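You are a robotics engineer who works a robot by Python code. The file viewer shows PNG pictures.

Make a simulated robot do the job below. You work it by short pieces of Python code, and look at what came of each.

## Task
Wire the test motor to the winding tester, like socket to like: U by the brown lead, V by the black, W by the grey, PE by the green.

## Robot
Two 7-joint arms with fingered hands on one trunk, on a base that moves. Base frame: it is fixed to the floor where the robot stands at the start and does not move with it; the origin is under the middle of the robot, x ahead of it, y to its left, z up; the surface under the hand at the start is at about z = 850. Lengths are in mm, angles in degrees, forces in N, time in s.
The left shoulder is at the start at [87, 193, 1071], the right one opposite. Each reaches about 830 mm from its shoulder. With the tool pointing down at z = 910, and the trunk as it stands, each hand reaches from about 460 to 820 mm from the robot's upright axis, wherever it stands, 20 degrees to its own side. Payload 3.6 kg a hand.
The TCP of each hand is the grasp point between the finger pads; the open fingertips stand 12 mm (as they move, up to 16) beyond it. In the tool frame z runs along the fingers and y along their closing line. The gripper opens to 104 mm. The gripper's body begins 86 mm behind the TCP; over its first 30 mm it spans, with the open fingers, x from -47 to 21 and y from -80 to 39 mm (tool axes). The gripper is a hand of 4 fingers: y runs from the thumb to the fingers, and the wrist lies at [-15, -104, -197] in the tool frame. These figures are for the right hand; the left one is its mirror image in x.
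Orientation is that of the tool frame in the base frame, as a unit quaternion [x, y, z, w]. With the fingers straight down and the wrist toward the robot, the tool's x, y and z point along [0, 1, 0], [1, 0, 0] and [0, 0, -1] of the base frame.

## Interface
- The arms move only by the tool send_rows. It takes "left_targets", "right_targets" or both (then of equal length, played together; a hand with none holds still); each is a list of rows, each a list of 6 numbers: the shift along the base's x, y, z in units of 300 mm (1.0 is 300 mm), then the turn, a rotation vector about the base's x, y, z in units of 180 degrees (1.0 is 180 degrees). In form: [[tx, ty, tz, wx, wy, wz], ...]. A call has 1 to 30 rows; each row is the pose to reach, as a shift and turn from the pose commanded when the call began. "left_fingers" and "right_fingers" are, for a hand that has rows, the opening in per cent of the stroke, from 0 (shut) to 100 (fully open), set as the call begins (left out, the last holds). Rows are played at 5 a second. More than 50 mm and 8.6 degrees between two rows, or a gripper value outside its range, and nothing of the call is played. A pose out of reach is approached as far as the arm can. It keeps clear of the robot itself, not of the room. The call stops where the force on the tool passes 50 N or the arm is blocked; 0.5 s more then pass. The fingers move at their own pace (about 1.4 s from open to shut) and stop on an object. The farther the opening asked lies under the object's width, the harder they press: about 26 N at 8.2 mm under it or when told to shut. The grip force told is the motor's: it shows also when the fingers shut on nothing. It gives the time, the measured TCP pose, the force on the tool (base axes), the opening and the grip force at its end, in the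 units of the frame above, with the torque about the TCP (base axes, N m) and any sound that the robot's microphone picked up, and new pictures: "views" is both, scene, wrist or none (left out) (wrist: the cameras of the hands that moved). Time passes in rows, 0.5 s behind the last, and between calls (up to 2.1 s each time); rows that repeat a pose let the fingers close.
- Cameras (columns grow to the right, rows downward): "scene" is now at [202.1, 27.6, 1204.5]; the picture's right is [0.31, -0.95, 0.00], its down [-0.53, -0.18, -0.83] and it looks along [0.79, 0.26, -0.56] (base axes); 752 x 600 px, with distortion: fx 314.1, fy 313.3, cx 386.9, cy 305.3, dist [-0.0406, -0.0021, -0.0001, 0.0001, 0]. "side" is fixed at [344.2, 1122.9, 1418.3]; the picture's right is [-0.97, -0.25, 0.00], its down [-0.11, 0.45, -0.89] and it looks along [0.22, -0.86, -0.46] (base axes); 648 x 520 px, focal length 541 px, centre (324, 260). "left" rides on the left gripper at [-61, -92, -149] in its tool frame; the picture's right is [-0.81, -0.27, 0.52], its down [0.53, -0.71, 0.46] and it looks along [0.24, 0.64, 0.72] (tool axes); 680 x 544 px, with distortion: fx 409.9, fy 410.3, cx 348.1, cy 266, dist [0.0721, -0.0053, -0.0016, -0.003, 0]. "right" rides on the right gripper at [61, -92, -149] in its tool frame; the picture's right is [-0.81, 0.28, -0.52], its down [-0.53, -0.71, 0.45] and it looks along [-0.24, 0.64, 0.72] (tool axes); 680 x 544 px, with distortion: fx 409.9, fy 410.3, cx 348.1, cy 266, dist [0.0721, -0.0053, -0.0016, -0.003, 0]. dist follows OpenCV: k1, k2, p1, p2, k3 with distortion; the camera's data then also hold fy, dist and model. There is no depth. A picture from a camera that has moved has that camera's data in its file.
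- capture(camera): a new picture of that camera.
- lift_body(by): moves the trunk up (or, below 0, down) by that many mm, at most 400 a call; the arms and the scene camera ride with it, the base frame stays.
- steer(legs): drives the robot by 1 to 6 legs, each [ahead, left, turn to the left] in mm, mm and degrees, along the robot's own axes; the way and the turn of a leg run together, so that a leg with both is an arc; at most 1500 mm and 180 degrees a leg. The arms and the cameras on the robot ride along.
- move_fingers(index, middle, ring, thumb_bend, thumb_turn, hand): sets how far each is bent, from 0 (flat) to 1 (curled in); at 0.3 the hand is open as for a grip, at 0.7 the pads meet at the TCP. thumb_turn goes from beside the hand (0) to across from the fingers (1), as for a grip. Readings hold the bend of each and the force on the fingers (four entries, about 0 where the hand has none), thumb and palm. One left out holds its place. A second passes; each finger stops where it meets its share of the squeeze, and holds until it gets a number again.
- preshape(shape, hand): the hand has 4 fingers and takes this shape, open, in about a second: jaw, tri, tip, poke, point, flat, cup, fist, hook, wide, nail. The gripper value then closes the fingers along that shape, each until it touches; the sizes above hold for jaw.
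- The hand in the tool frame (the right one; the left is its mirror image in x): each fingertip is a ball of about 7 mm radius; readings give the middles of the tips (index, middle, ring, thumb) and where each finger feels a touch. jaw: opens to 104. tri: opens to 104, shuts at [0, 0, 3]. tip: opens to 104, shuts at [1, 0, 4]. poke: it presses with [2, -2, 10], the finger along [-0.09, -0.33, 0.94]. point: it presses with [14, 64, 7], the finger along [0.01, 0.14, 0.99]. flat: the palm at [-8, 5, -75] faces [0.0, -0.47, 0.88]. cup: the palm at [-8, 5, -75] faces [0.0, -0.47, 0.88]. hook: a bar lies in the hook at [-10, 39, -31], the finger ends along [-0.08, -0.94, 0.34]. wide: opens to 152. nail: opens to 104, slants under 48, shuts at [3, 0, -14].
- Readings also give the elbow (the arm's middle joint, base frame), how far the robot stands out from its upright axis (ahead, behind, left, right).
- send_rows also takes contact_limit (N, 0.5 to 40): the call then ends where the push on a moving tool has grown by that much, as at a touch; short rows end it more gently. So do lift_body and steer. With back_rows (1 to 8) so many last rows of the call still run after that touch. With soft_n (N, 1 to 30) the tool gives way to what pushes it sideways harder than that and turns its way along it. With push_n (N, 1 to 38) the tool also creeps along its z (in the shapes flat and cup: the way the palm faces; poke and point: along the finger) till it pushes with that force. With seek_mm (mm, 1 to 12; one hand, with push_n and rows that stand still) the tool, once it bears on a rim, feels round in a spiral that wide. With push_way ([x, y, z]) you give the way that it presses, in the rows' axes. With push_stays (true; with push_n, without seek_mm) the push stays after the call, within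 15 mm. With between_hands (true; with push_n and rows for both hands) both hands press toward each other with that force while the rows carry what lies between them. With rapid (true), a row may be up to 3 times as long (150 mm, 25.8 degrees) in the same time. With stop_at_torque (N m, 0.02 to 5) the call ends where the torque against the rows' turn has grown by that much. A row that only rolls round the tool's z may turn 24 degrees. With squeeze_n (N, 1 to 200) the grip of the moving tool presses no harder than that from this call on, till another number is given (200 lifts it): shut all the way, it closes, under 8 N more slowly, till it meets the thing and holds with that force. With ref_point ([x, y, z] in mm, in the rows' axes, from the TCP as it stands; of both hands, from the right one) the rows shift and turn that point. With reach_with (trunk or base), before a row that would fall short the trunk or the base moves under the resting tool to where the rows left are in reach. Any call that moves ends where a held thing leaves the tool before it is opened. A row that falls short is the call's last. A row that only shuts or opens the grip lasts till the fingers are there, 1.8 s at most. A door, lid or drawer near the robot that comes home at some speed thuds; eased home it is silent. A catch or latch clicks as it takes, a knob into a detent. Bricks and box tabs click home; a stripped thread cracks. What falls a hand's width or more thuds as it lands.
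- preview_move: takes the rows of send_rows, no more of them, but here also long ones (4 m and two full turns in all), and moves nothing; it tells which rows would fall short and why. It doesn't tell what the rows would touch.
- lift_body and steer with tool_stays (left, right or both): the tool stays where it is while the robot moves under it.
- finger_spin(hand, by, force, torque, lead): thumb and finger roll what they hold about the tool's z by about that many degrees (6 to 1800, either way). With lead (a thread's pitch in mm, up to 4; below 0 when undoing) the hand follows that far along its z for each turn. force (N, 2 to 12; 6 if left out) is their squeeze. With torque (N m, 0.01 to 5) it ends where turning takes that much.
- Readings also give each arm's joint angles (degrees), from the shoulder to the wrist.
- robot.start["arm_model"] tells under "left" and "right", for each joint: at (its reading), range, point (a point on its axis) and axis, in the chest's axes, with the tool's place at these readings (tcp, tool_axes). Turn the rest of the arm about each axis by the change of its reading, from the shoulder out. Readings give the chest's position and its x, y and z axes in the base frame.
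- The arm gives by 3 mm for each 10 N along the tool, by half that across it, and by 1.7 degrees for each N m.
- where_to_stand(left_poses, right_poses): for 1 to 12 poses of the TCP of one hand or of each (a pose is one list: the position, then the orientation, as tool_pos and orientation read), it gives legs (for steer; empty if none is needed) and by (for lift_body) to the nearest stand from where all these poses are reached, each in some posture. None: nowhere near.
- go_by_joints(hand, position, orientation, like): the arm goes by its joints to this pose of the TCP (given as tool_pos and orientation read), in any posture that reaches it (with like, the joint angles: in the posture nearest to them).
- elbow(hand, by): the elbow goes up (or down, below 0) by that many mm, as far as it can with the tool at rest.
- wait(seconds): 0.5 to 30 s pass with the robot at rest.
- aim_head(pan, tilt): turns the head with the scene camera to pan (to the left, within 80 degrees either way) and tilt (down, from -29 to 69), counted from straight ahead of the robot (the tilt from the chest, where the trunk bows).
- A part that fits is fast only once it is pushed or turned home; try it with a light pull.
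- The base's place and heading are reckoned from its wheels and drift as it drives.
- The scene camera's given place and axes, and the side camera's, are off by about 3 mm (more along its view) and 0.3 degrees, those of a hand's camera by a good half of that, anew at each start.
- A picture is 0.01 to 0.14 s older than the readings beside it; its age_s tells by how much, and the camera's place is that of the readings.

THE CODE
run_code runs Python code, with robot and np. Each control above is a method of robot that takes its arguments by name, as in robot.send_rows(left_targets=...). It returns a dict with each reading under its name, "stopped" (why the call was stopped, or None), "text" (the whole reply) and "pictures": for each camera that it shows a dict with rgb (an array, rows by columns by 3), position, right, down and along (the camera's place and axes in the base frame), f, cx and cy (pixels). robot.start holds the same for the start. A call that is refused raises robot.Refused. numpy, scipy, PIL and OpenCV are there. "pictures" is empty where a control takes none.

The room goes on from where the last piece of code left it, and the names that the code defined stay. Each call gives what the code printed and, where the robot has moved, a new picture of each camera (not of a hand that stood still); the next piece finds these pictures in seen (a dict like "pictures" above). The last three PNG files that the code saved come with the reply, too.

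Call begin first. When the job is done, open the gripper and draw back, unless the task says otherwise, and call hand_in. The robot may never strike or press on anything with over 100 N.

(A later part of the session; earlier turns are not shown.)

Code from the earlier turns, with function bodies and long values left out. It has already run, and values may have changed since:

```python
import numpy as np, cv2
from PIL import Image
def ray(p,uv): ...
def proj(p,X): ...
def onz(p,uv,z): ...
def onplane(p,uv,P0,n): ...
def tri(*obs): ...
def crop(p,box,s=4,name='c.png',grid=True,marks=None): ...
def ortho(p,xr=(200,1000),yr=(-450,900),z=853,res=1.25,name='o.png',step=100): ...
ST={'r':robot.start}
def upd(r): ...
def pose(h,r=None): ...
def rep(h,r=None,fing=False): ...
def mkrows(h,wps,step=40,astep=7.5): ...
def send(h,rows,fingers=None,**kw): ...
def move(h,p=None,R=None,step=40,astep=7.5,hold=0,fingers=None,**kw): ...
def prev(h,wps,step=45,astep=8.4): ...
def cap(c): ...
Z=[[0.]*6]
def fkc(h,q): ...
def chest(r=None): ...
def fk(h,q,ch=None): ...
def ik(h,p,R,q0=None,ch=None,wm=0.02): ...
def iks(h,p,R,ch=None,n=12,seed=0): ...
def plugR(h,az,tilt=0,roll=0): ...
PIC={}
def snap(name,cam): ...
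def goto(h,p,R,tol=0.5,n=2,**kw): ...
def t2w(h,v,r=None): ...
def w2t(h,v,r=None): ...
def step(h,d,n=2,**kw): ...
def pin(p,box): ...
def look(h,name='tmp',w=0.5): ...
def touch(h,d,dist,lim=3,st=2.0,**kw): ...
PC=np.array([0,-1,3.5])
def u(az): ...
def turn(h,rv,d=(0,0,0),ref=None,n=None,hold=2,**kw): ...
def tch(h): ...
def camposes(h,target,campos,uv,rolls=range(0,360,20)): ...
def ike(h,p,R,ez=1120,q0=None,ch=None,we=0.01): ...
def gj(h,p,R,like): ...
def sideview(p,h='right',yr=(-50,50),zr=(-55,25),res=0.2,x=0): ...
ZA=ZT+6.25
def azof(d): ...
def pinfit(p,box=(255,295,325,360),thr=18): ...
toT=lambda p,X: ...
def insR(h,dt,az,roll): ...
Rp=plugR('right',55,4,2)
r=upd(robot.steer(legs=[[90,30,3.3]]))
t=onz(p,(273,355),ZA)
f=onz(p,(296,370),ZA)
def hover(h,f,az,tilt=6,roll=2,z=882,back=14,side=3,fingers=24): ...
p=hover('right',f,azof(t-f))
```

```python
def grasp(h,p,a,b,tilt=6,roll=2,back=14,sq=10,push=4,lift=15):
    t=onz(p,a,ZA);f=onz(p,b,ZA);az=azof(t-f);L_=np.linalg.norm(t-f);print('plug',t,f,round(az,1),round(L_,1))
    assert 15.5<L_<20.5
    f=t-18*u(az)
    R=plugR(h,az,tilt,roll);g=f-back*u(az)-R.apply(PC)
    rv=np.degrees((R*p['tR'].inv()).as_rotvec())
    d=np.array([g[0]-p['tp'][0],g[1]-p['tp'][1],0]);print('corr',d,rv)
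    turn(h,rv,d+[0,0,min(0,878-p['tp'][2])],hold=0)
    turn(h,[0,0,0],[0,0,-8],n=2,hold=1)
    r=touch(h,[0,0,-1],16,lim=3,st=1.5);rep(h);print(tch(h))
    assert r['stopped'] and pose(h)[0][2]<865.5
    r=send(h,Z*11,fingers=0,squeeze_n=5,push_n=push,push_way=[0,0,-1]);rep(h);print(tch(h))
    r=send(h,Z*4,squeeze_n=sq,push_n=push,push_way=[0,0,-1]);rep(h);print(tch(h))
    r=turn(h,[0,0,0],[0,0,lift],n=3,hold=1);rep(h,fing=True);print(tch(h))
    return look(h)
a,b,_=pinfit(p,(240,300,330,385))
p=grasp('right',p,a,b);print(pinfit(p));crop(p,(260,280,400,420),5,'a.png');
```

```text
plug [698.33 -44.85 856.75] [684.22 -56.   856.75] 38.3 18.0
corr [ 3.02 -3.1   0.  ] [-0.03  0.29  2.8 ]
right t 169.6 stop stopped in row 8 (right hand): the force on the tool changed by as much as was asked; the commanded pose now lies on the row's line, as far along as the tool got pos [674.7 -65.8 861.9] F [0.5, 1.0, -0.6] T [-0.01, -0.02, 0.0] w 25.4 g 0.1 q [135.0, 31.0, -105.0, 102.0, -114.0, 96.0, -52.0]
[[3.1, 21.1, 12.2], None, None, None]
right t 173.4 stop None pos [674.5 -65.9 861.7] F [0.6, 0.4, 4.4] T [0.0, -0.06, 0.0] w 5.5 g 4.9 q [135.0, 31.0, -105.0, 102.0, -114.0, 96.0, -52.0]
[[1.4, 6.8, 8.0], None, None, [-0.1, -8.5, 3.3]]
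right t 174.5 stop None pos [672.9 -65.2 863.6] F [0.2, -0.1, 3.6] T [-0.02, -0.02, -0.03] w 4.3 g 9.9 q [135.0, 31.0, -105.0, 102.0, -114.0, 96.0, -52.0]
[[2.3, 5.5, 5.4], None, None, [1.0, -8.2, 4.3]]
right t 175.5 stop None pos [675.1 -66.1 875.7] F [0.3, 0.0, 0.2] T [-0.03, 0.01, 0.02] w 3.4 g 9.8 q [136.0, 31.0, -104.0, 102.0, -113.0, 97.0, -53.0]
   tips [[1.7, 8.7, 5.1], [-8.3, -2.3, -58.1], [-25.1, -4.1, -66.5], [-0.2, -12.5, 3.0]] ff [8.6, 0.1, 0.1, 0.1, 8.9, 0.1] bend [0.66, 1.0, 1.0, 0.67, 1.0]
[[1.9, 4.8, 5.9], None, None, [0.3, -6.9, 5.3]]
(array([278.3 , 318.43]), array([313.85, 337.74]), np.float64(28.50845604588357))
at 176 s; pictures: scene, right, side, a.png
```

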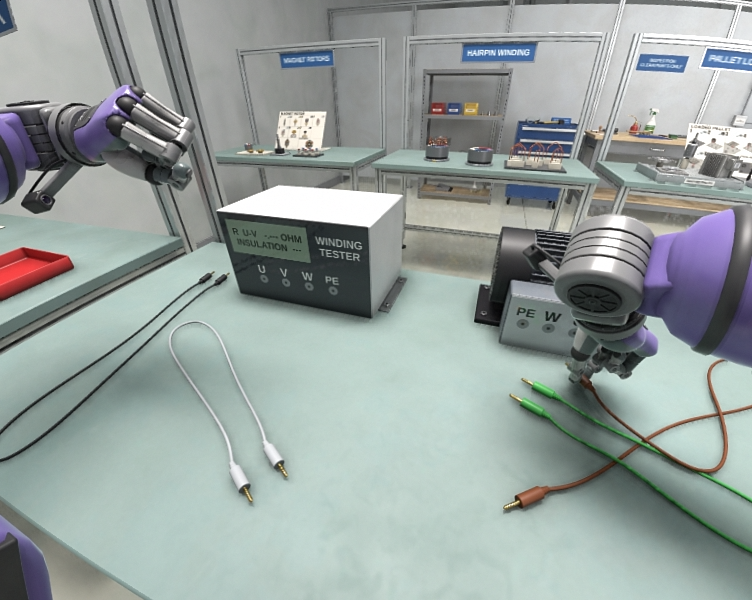

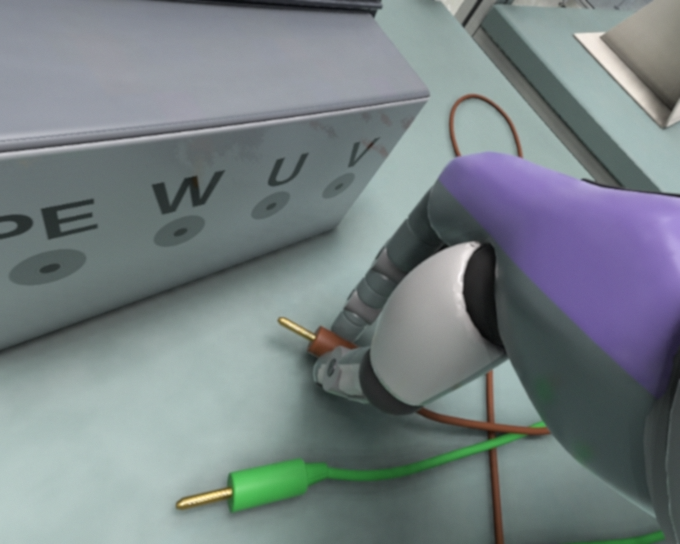

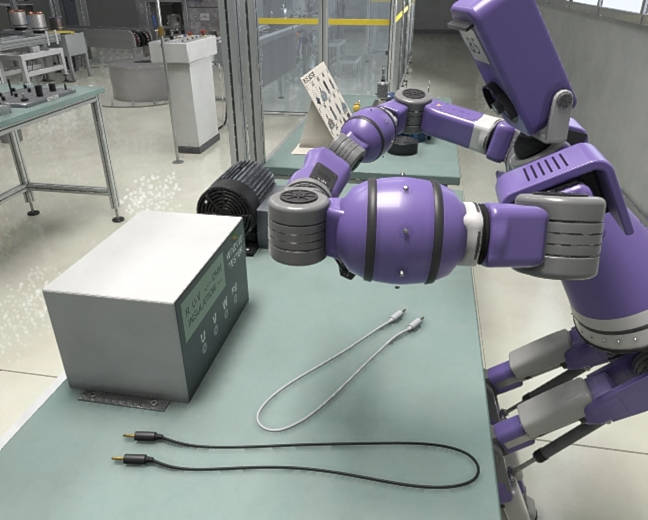

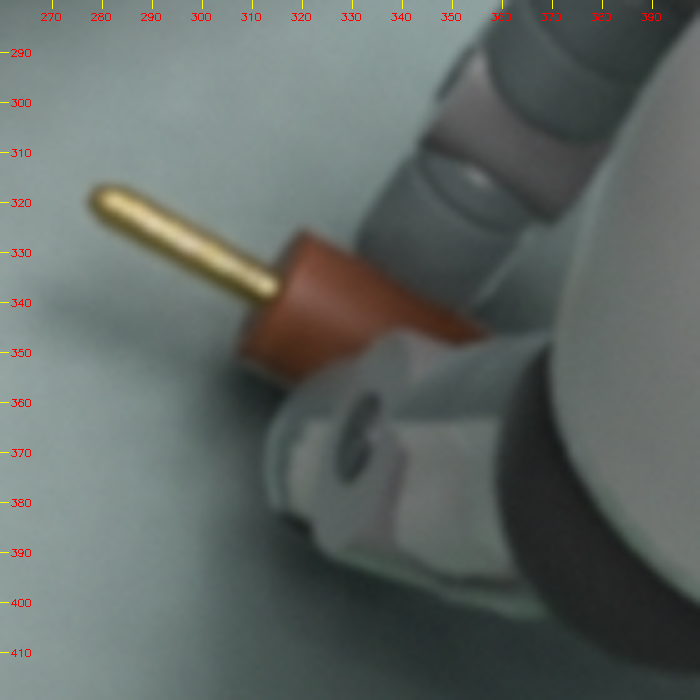

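```python
Ri=plugR('right',3.5,4,25)
r=move('right',[668,-54,904],Ri,step=6,astep=4,hold=1);rep('right',fing=True);print(tch('right'))
p=look('right');print(pinfit(p))
for a,pp,R in camposes('left',[715,-50,900],np.array([600,200,935.]),(540,220),range(0,141,20)):
    q,e,m=ike('left',pp,R,we=0.03);pts=fk('left',q)[2]
    print(a,pp.round(),'wrist',pts[5].round(),'elb',pts[3].round(),q.round(),round(e,1),round(m))
```

```text
right t 178.7 stop None pos [665.6 -52.5 905.3] F [1.1, -0.2, -0.3] T [0.0, 0.0, 0.02] w 4.0 g 10.4 q [133.0, 33.0, -92.0, 90.0, -92.0, 101.0, -32.0]
   tips [[1.0, 8.7, 5.1], [-8.3, -2.3, -58.1], [-25.1, -4.1, -66.5], [2.0, -11.9, 3.5]] ff [9.2, 0.0, 0.0, 0.0, 9.6, 0.0] bend [0.67, 1.0, 1.0, 0.67, 1.0]
[[1.3, 5.0, 5.6], None, None, [1.1, -7.0, 5.1]]
(array([277.81, 319.66]), array([313.83, 338.96]), np.float64(28.177385484673508))
0 [736.  93. 867.] wrist [635. 284. 924.] elb [ 426.  403. 1087.] [-47. 146.  47.  81.  70.  32.  55.] 0.1 1
20 [748.  95. 896.] wrist [638. 282. 948.] elb [ 422.  408. 1095.] [-46. 145.  50.  82.  69.  32.  37.] 0.0 2
40 [750.  91. 928.] wrist [634. 277. 971.] elb [ 416.  415. 1103.] [-44. 143.  53.  85.  68.  32.  18.] 0.0 4
60 [743.  84. 958.] wrist [622. 269. 991.] elb [ 408.  424. 1109.] [-43. 141.  56.  90.  68.  31.  -2.] 0.0 6
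80 [726.  72. 983.] wrist [ 605.  259. 1005.] elb [ 400.  432. 1114.] [-41. 139.  58.  96.  67.  30. -22.] 0.0 8
100 [ 702.   59. 1000.] wrist [ 585.  249. 1011.] elb [ 393.  439. 1116.] [-41. 137.  59. 102.  66.  29. -43.] 0.0 10
120 [ 674.   45. 1006.] wrist [ 563.  239. 1009.] elb [ 389.  444. 1117.] [-40. 136.  59. 108.  66.  29. -65.] 0.0 11
140 [ 645.   33. 1001.] wrist [542. 231. 999.] elb [ 387.  446. 1117.] [-40. 135.  57. 112.  66.  28. -87.] 0.0 12
at 179 s; pictures: scene, right, side
```

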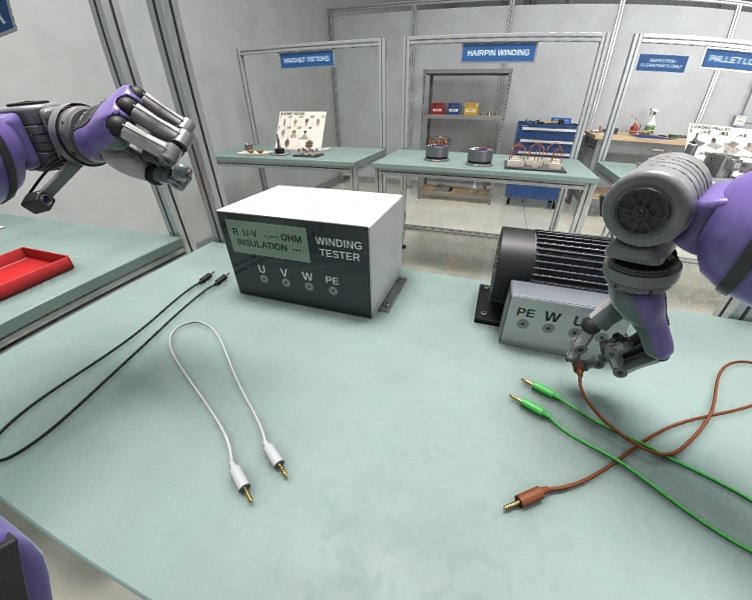

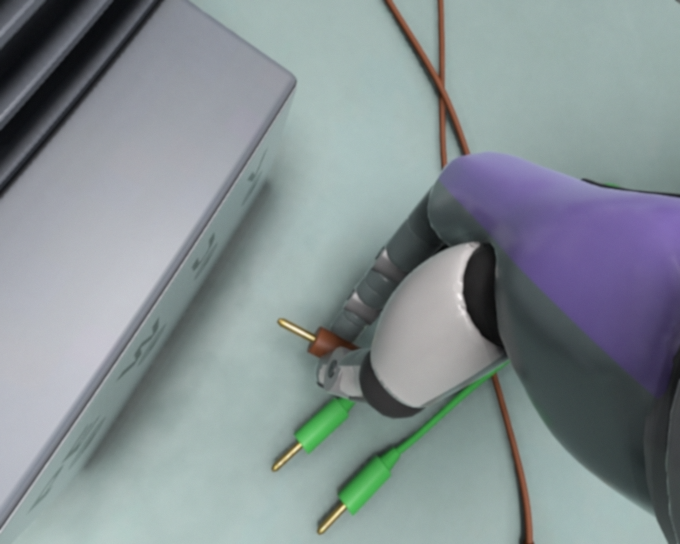

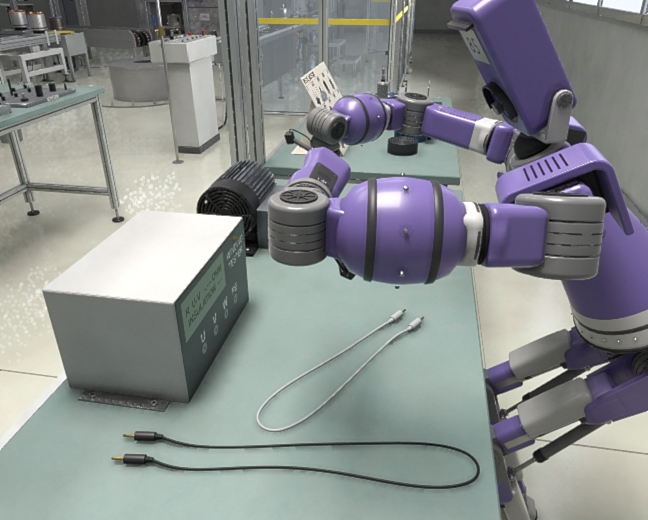

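```python
a,pL,RL=camposes('left',[715,-50,900],np.array([592,218,935.]),(540,220),[110])[0]
print(prev('left',[(pL+[-40,120,70],RL),(pL,RL)])['text'])
r=move('left',pL+[-40,120,70],RL);rep('left');print(r['left_elbow'])
r=move('left',pL,RL,step=20,hold=1);rep('left');print(r['left_elbow'])
pl=look('left','l2');pr=look('right','r20',w=0)
c=proj(pl,[715,-45,900]);crop(pl,(c[0]-70,c[1]-70,c[0]+70,c[1]+90),6,'a.png');crop(pr,(110,190,340,400),4,'b.png');
```

```text
every row is in reach
left fingertips at the last pose, as now bent (base frame): [[632.0, 105.0, 1003.0], [634.0, 108.0, 1018.0], [633.0, 114.0, 1032.0], [651.0, 63.0, 991.0]]
left t 181.2 stop None pos [ 636.9  193.6 1076.6] F [0.5, -0.4, 0.3] T [0.0, 0.02, 0.02] w 0.2 g 0.0 q [-18.0, 113.0, 47.0, 111.0, 34.0, 37.0, -18.0]
[269.8, 516.2, 1135.2]
left t 183.4 stop None pos [ 682.2   69.  1005.9] F [-1.3, 0.1, -0.9] T [-0.02, 0.02, 0.01] w 0.2 g 0.0 q [-45.0, 131.0, 66.0, 107.0, 56.0, 26.0, -48.0]
[376.0, 461.0, 1096.9]
at 184 s; pictures: scene, left, side, a.png, b.png
```

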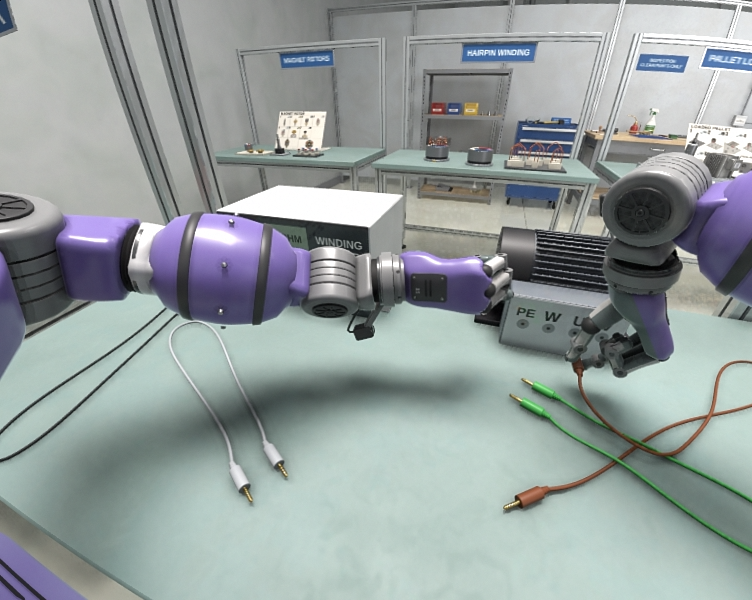

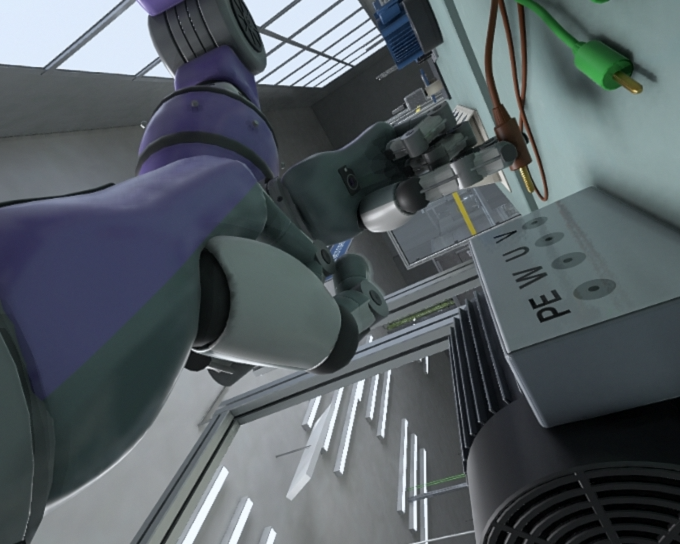

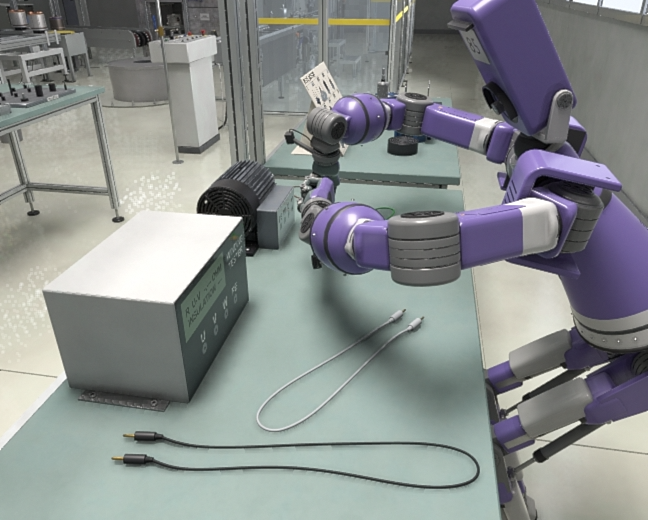

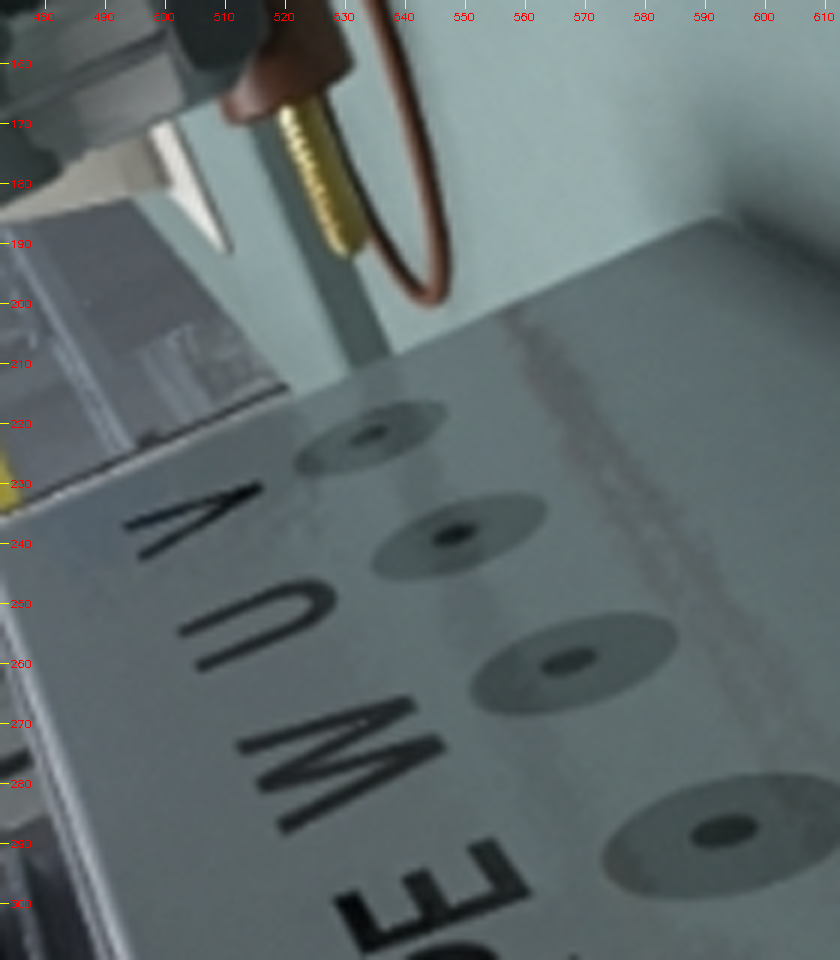

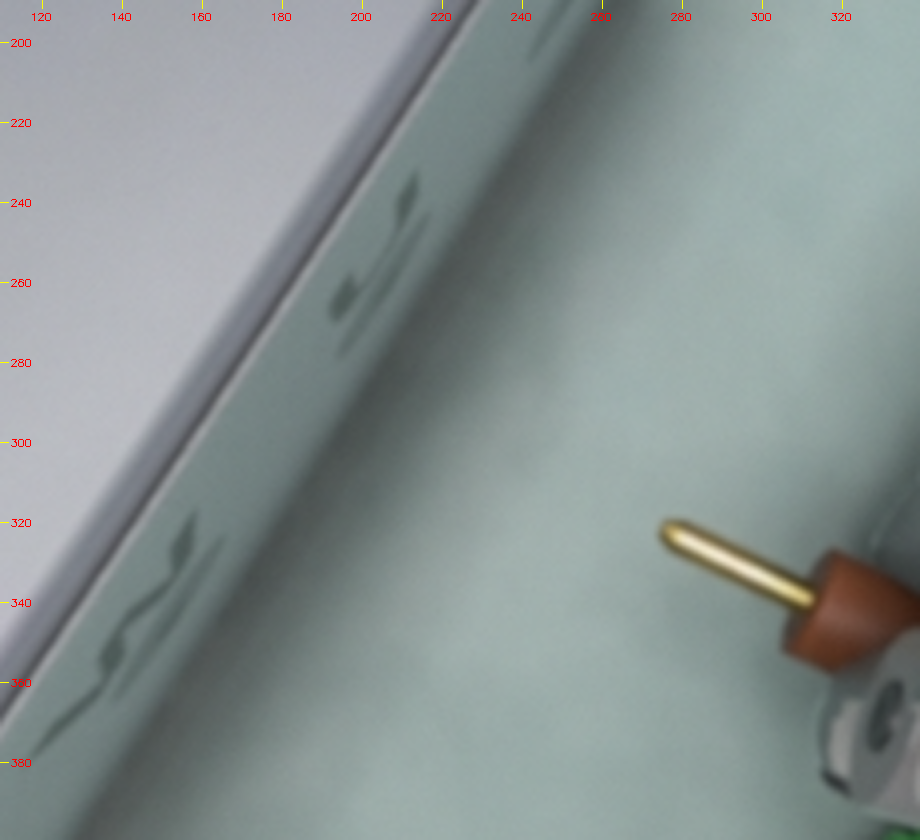

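```python
rep('right',fing=True);print(tch('right'))
a,b,_=pinfit(pr);print(a,b)
T,e1=tri((pr,a),(pl,(531.3,192)));B,e2=tri((pr,b),(pl,(522.7,166.5)))
U_,e3=tri((pr,(205.3,260.7)),(pl,(548.3,238.5)));W_,e4=tri((pr,(151.5,344)),(pl,(567.4,259.5)))
def el(d):return np.degrees(np.arcsin(d[2]/np.linalg.norm(d)))
print(T,e1,B,e2,'az,el',azof(T-B),el(T-B),np.linalg.norm(T-B));print(U_,e3,W_,e4,azof(W_-U_)-90)
print(toT(pr,T),toT(pr,B))
for uv in [(534.2,222.3),(548.3,238.5),(567.4,259.5),(593.4,288)]:print(onplane(pl,uv,U_,u(3.5)))
# panel direction from the top front edge of the box in the right picture
e=[onz(pr,uv,945) for uv in [(229,190),(113,366)]];print(e,azof(e[1]-e[0])-90)
```

```text
right t 183.9 stop None pos [665.5 -52.5 905.2] F [-0.3, -0.1, 0.1] T [0.01, 0.01, -0.03] w 5.1 g 10.0 q [133.0, 33.0, -92.0, 90.0, -92.0, 101.0, -32.0]
   tips [[1.6, 8.6, 3.4], [-8.3, -2.3, -58.1], [-25.1, -4.1, -66.5], [1.3, -12.6, 3.6]] ff [8.8, 0.0, 0.1, 0.0, 9.3, 0.0] bend [0.68, 1.0, 1.0, 0.66, 1.0]
[[1.7, 3.4, 5.7], None, None, [1.6, -8.2, 5.1]]
[275.06 321.51] [311.66 339.65]
[696.38 -43.99 900.23] [2.37 2.37] [678.85 -45.46 899.12] [1.59 1.59] az,el 4.7833608055689165 3.6075311218634414 17.633013951962997
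[734.19 -50.44 901.07] [2.87 2.87] [731.7  -12.71 901.16] [2.87 2.87] 3.7823609104938214
[29.25 -3.06  8.92] [11.64 -2.29  8.52]
[736.92 -95.02 900.13]
[734.63 -57.5  900.23]
[732.29 -19.29 900.05]
[729.93  19.27 899.91]
[array([739.09, -67.68, 945.  ]), array([734.82,  -5.7 , 945.  ])] 3.93905417535683
at 184 s; pictures: none, as the robot has not moved
```

```python
NAZ=3.8;N=u(NAZ);LAT=u(NAZ+90);UP=np.array([0,0,1.])
def rel(T,S):d=np.array(S)-T;return np.array([d@N,d@LAT,d[2]])
def brass(p,c,d0,r=30,thr=16):
    # pin blob near pixel c; d0: rough image direction base->tip
    x0,y0=int(max(0,c[0]-r)),int(max(0,c[1]-r));im=cv2.resize(np.ascontiguousarray(p['rgb'][y0:int(c[1]+r),x0:int(c[0]+r)]),None,fx=4,fy=4,interpolation=cv2.INTER_CUBIC).astype(float)
    R_,G,B=im[...,0],im[...,1],im[...,2]
    m=((R_+G)/2-B>thr)&(G>0.78*R_)&(G<1.08*R_)
    m=cv2.morphologyEx(m.astype('u1'),cv2.MORPH_CLOSE,np.ones((7,7),'u1'));m=cv2.morphologyEx(m,cv2.MORPH_OPEN,np.ones((7,7),'u1'))
    n,lab,stt,cen=cv2.connectedComponentsWithStats(m)
    if n<2:return None
    k=1+np.argmax(stt[1:,4]);yy,xx=np.nonzero(lab==k);P=np.stack([(xx+.5)/4-.5+x0,(yy+.5)/4-.5+y0],1)
    c=P.mean(0);w,v=np.linalg.eigh(np.cov((P-c).T));d=v[:,1]*np.sign(v[:,1]@d0);s=(P-c)@d
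    return c+d*np.percentile(s,99.7),c+d*np.percentile(s,1)
def hole(p,c,r=5):
    g=p['rgb'].astype(float).mean(2);c=np.array(c,float)
    for i in range(3):
        x0,y0=int(round(c[0]))-r,int(round(c[1]))-r;w=g[y0:y0+2*r+1,x0:x0+2*r+1];w=np.clip((np.median(w)+w.min())/2+0.15*(np.median(w)-w.min())-w,0,None)
        yy,xx=np.mgrid[y0:y0+2*r+1,x0:x0+2*r+1];c=np.array([(w*xx).sum(),(w*yy).sum()])/w.sum()
    return c
def align(h,T,d,shift,tp,gain=1.0,hold=1):
    d=d/np.linalg.norm(d);ax=np.cross(d,N);rv=np.degrees(np.arcsin(np.linalg.norm(ax)))*ax/np.linalg.norm(ax)*gain
    return turn(h,rv,shift[0]*N+shift[1]*LAT+shift[2]*UP,ref=T-tp,hold=hold)
print(brass(pl,(527,180),[0.3,1]),hole(pl,(548,238)))
e=rel(T,U_);print(e)
align('right',T,T-B,[-2,e[1],e[2]],pr['tp'],gain=0.8)
pl=look('left','l3');pr=look('right','r21',w=0);rep('right',fing=True);print(tch('right'))
a,b,_=pinfit(pr);al,bl=brass(pl,(527,178),[0.3,1]);hl=hole(pl,(548,238));print(a,b,al,bl,hl)
crop(pl,(490,140,590,260),7,'a.png',marks=[al,bl,hl]);crop(pr,(170,250,340,370),6,'b.png',marks=[a,b]);
```

```text
(array([531.63, 191.35]), array([521.51, 166.83])) [548.21 238.71]
[37.3  -8.93  0.84]
right t 185.0 stop None pos [666.1 -61.4 907.1] F [-0.7, -0.3, 0.0] T [0.0, -0.04, 0.01] w 5.1 g 9.7 q [133.0, 33.0, -92.0, 88.0, -90.0, 103.0, -33.0]
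   tips [[1.6, 8.6, 3.4], [-8.3, -2.3, -58.1], [-25.1, -4.1, -66.5], [1.3, -12.6, 3.6]] ff [8.8, 0.0, 0.0, 0.0, 9.4, 0.0] bend [0.68, 1.0, 1.0, 0.66, 1.0]
[[2.0, 4.4, 5.6], None, None, [0.0, -8.3, 4.3]]
[275.15 321.53] [311.92 339.76] [525.21 186.78] [514.41 163.59] [548.17 238.64]
at 185 s; pictures: scene, right, side, a.png, b.png
```

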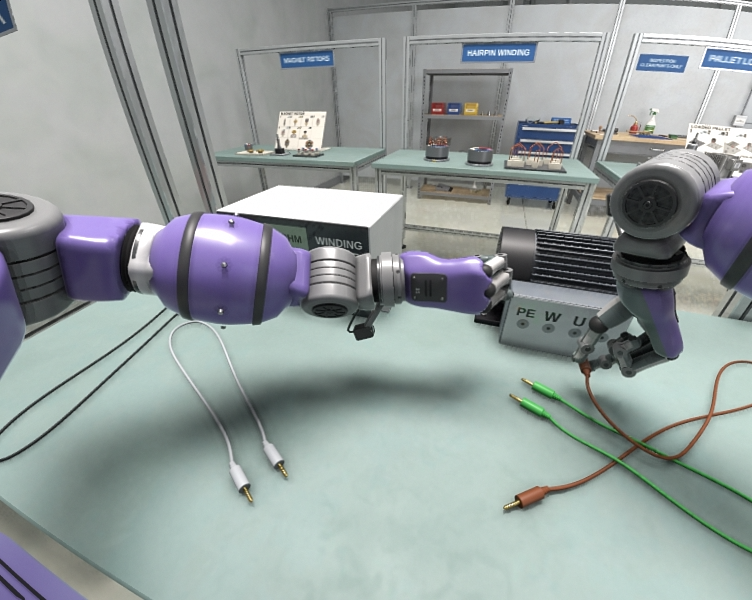

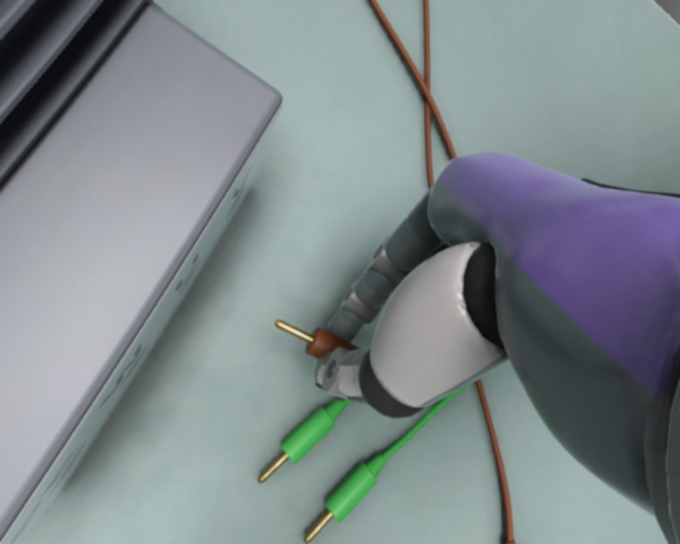

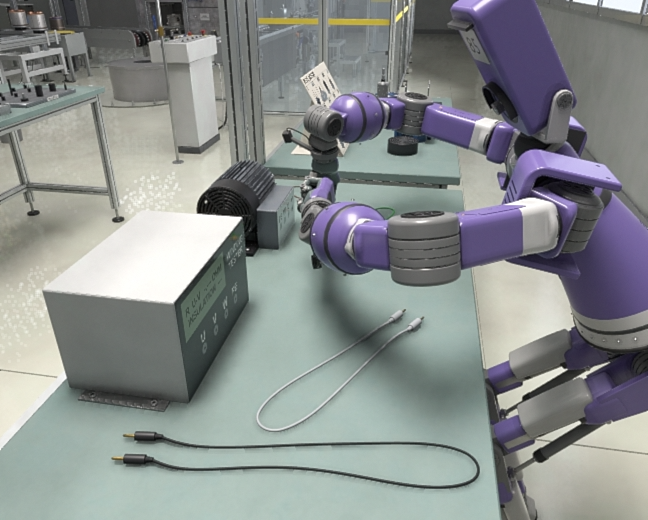

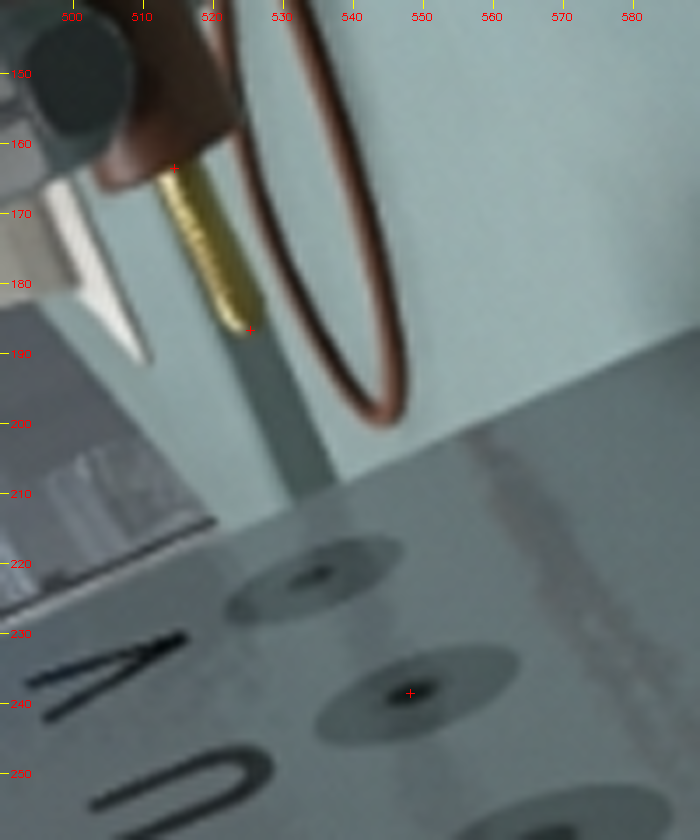

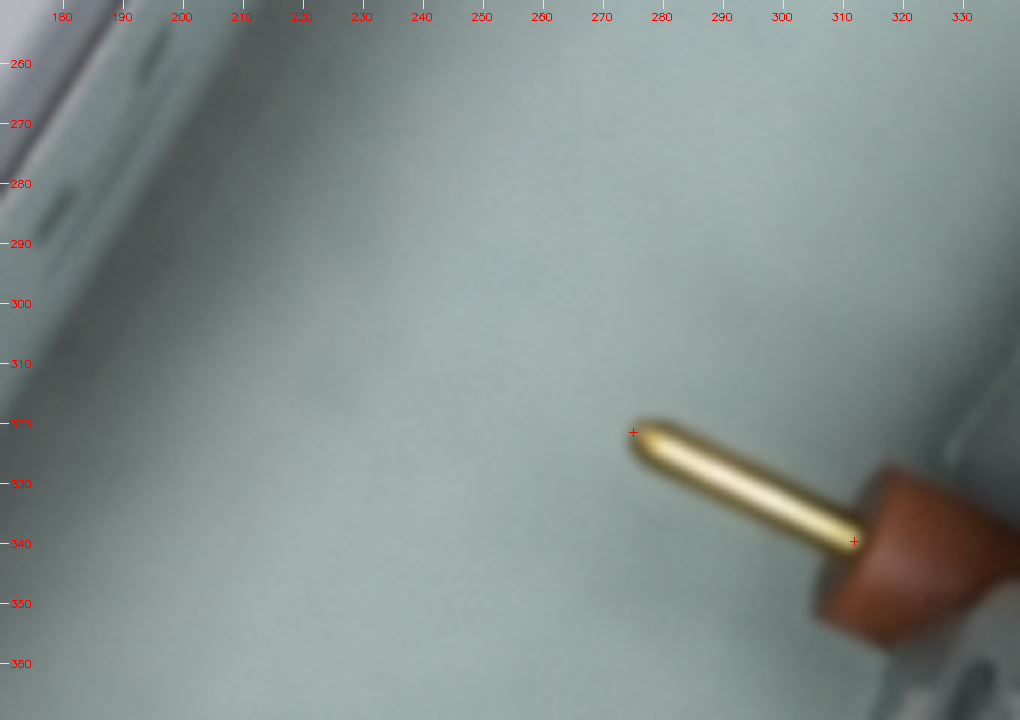

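```python
T,e1=tri((pr,a),(pl,(524.9,187)));B,e2=tri((pr,b),(pl,(515.3,163.6)));U_,e3=tri((pr,(188.7,277.3)),(pl,hl))
e=rel(T,U_);print(e,azof(T-B),el(T-B),e1,e3,toT(pr,T))
turn('right',[0,0,0],(e[0]-6)*N+e[1]*LAT+e[2]*UP,n=4,hold=1)
pl=look('left','l4');pr=look('right','r22',w=0);rep('right',fing=True)
a,b,_=pinfit(pr);al,bl=brass(pl,(540,220),[0.3,1]);hl=hole(pl,(548,238),4);print(a,b,al,bl,hl)
T2,e1=tri((pr,a),(pl,al));print(rel(T2,U_),e1)
crop(pl,(510,185,580,260),10,'a.png',marks=[al,bl,hl]);
```

```text
[39.34 -0.38 -0.06] 3.5422007174460757 0.37979572306140763 [2.83 2.83] [3.14 3.14] [28.84 -3.1   8.46]
right t 186.7 stop None pos [698.1 -60.3 905.1] F [0.0, -0.6, 0.1] T [0.0, 0.01, -0.02] w 4.9 g 10.3 q [133.0, 28.0, -92.0, 77.0, -92.0, 102.0, -40.0]
   tips [[3.3, 8.7, 4.3], [-8.3, -2.3, -58.1], [-25.1, -4.1, -66.5], [1.3, -12.5, 3.5]] ff [9.3, 0.1, 0.1, 0.1, 9.8, 0.1] bend [0.67, 1.0, 1.0, 0.67, 1.0]
[279.3  321.56] [311.99 338.42] [546.06 229.57] [536.29 210.22] [547.8  238.68]
[7.5  1.57 1.48] [1.62 1.62]
at 187 s; pictures: scene, right, side, a.png
```

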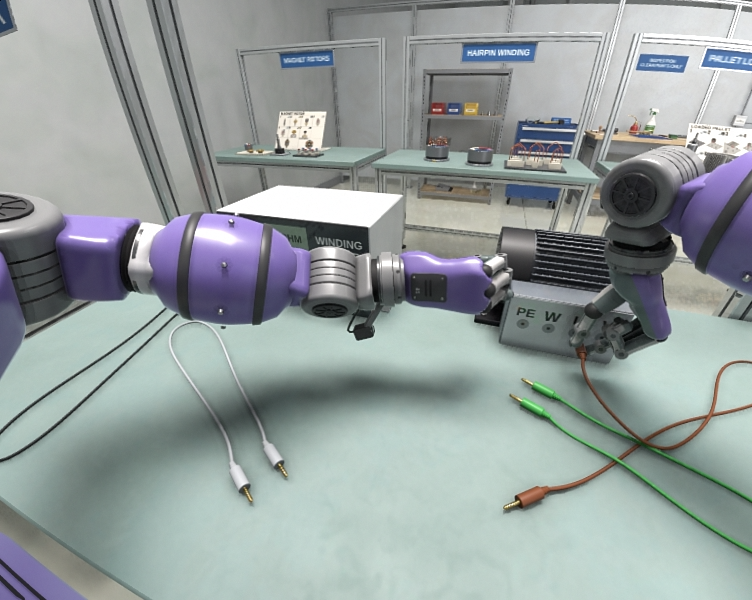

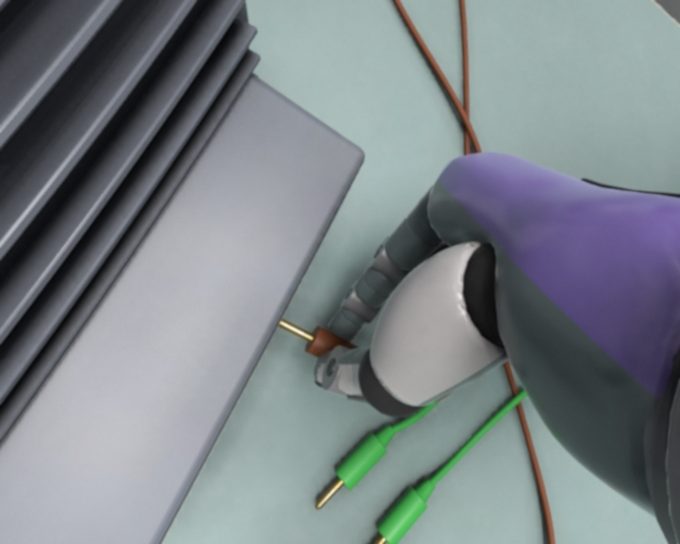

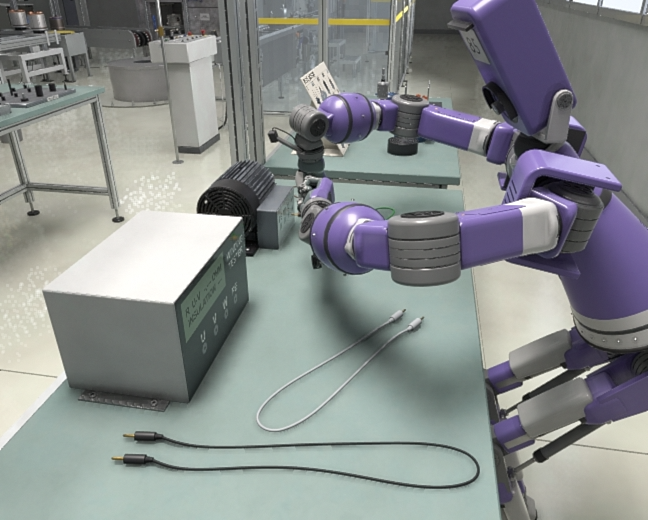

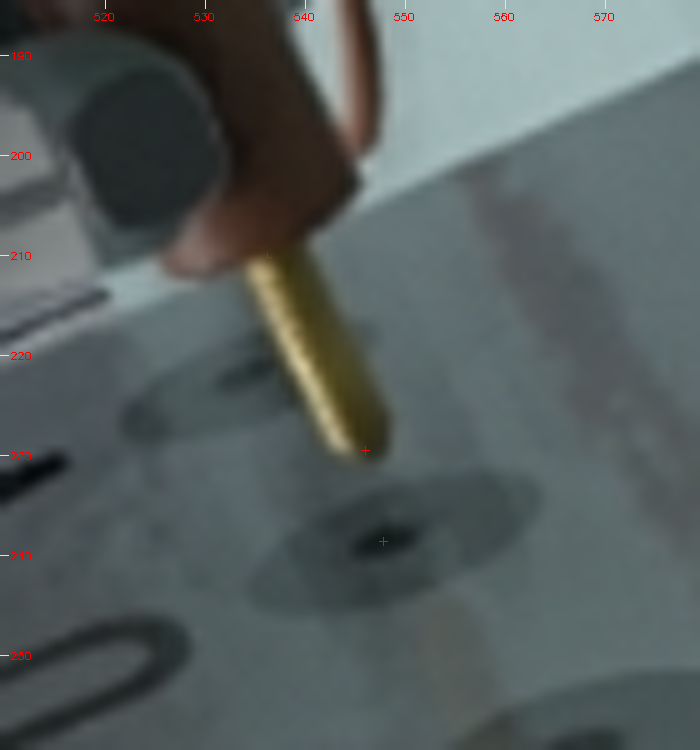

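```python
for nm,uv in(('r21',(282,97)),('r22',(364,155))):
    q=PIC[nm];c_=onz(q,uv,950);print(c_,rel(q['tp'],c_))
turn('right',[0,0,0],[0,0,1.2],hold=1)
p0=pose('right')[0]
r=touch('right',N,14,lim=4,st=1);rep('right',fing=True);print(rel(p0,pose('right')[0]),tch('right'))
pl=look('left','l5');pr=look('right','r23',w=0);rep('right')
crop(pl,(510,185,580,260),10,'a.png');crop(pr,(260,280,400,420),5,'b.png');
```

```text
[ 743.   -112.39  950.  ] [ 72.68 -57.38  43.06]
[ 742.11 -112.37  950.  ] [ 39.56 -55.94  44.49]
right t 190.2 stop None pos [710.6 -59.4 907.4] F [-4.4, 0.4, 0.3] T [0.03, 0.01, -0.01] w 4.8 g 9.8 q [133.0, 26.0, -92.0, 73.0, -92.0, 102.0, -43.0]
   tips [[3.3, 8.7, 4.3], [-8.3, -2.3, -58.1], [-25.1, -4.1, -66.5], [0.3, -12.5, 3.3]] ff [9.0, 0.1, 0.1, 0.0, 9.7, 0.0] bend [0.67, 1.0, 1.0, 0.67, 1.0]
[13.12  1.33  0.9 ] [[2.2, 4.9, 5.6], None, None, [0.0, -6.6, 5.1]]
right t 190.7 stop None pos [710.6 -59.3 907.3] F [-3.7, 0.8, -0.8] T [-0.03, -0.03, 0.03] w 4.9 g 10.5 q [133.0, 26.0, -92.0, 73.0, -92.0, 102.0, -42.0]
at 191 s; pictures: scene, right, side, a.png, b.png
```

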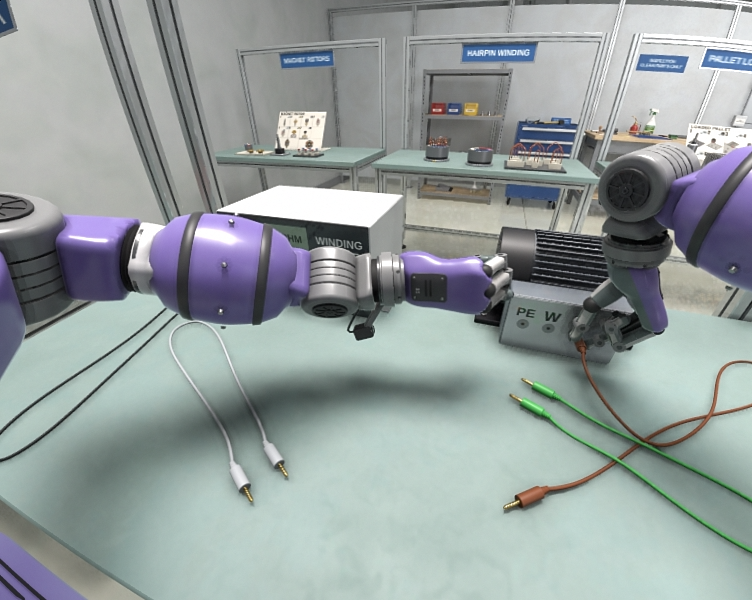

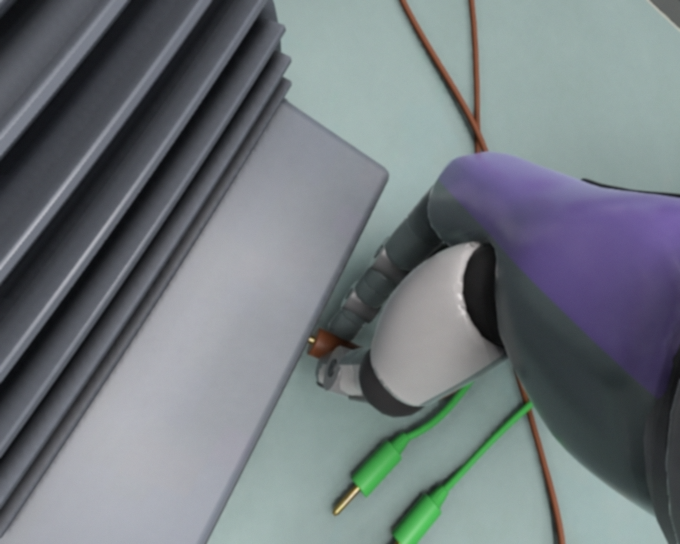

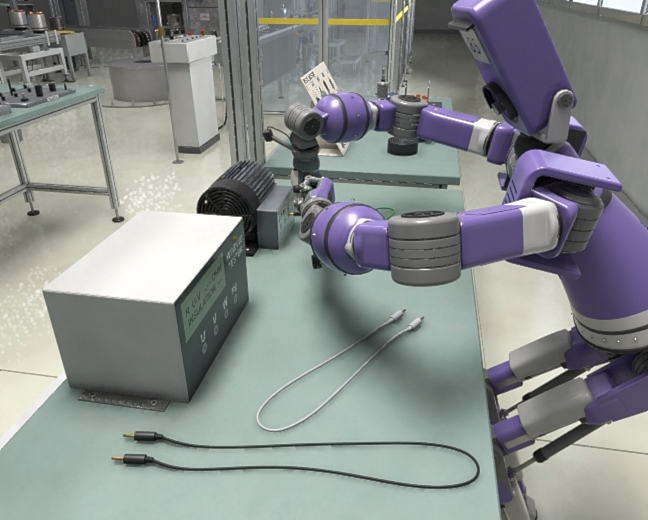

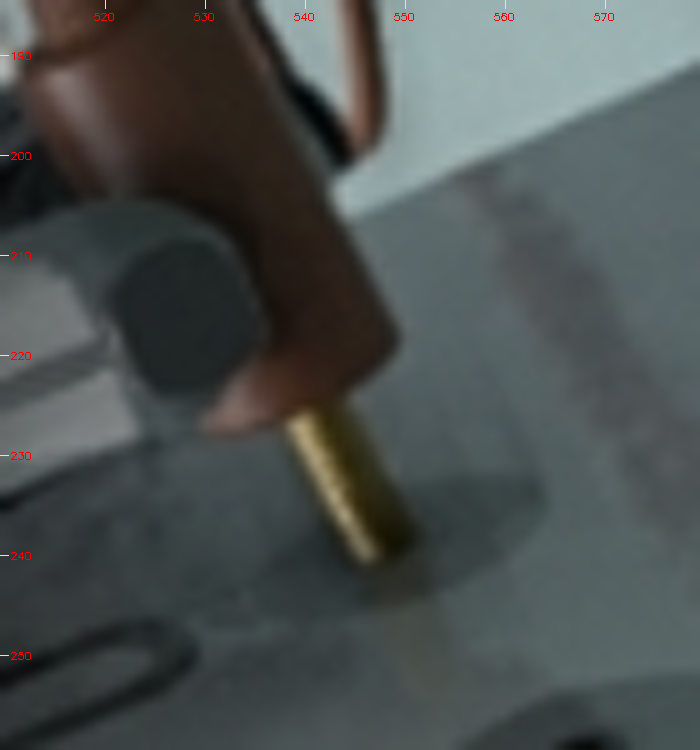

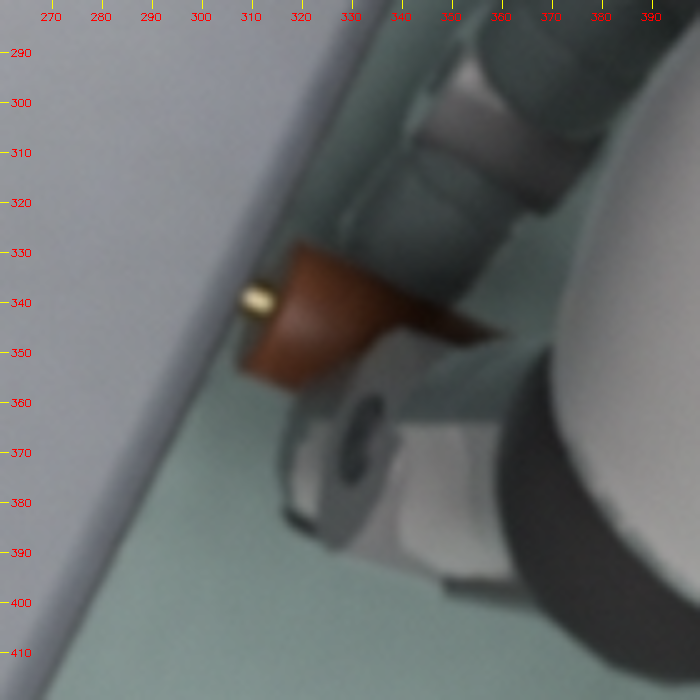

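```python
ims=[]
for i in range(3):
    r=touch('right',N,4,lim=8,st=1);pl=look('left');pr=look('right',w=0);rep('right');print(r['stopped'],rel(p0,pose('right')[0]),ST['r']['right_finger forces'],tch('right'))
    ims.append(np.vstack([crop(pl,(510,190,580,260),7,None),crop(pr,(290,310,360,380),7,None)]))
    if r['stopped']:break
Image.fromarray(np.hstack(ims)).save('a.png')
```

```text
right t 192.2 stop None pos [713.7 -60.  907.8] F [-7.7, 0.0, 0.2] T [0.02, 0.03, 0.02] w 4.9 g 9.8 q [133.0, 26.0, -92.0, 71.0, -92.0, 102.0, -43.0]
None [16.17  0.53  1.3 ] [8.5, 0.1, 0.0, 0.0, 9.4, 0.0] [[1.7, 5.3, 5.9], None, None, [0.4, -7.3, 4.6]]
right t 194.0 stop None pos [721.1 -60.2 910.1] F [0.9, -1.2, 3.8] T [0.04, -0.04, -0.01] w 6.8 g 5.0 q [133.0, 25.0, -92.0, 69.0, -92.0, 102.0, -44.0]
None [23.54 -0.16  3.6 ] [3.1, 0.0, 0.0, 0.0, 3.7, 0.1] [[2.4, 0.4, 5.0], None, None, [2.1, -3.8, 5.0]]
right t 195.6 stop None pos [723.4 -58.9 909.6] F [-3.2, -2.3, 3.4] T [0.01, -0.03, -0.04] w 5.8 g 5.2 q [133.0, 24.0, -92.0, 67.0, -92.0, 102.0, -46.0]
None [25.92  0.98  3.1 ] [4.7, 0.0, 0.0, 0.0, 3.5, 0.0] [[0.1, -0.4, 5.5], None, None, [-0.2, -3.5, 5.1]]
at 196 s; pictures: scene, right, side, a.png
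```

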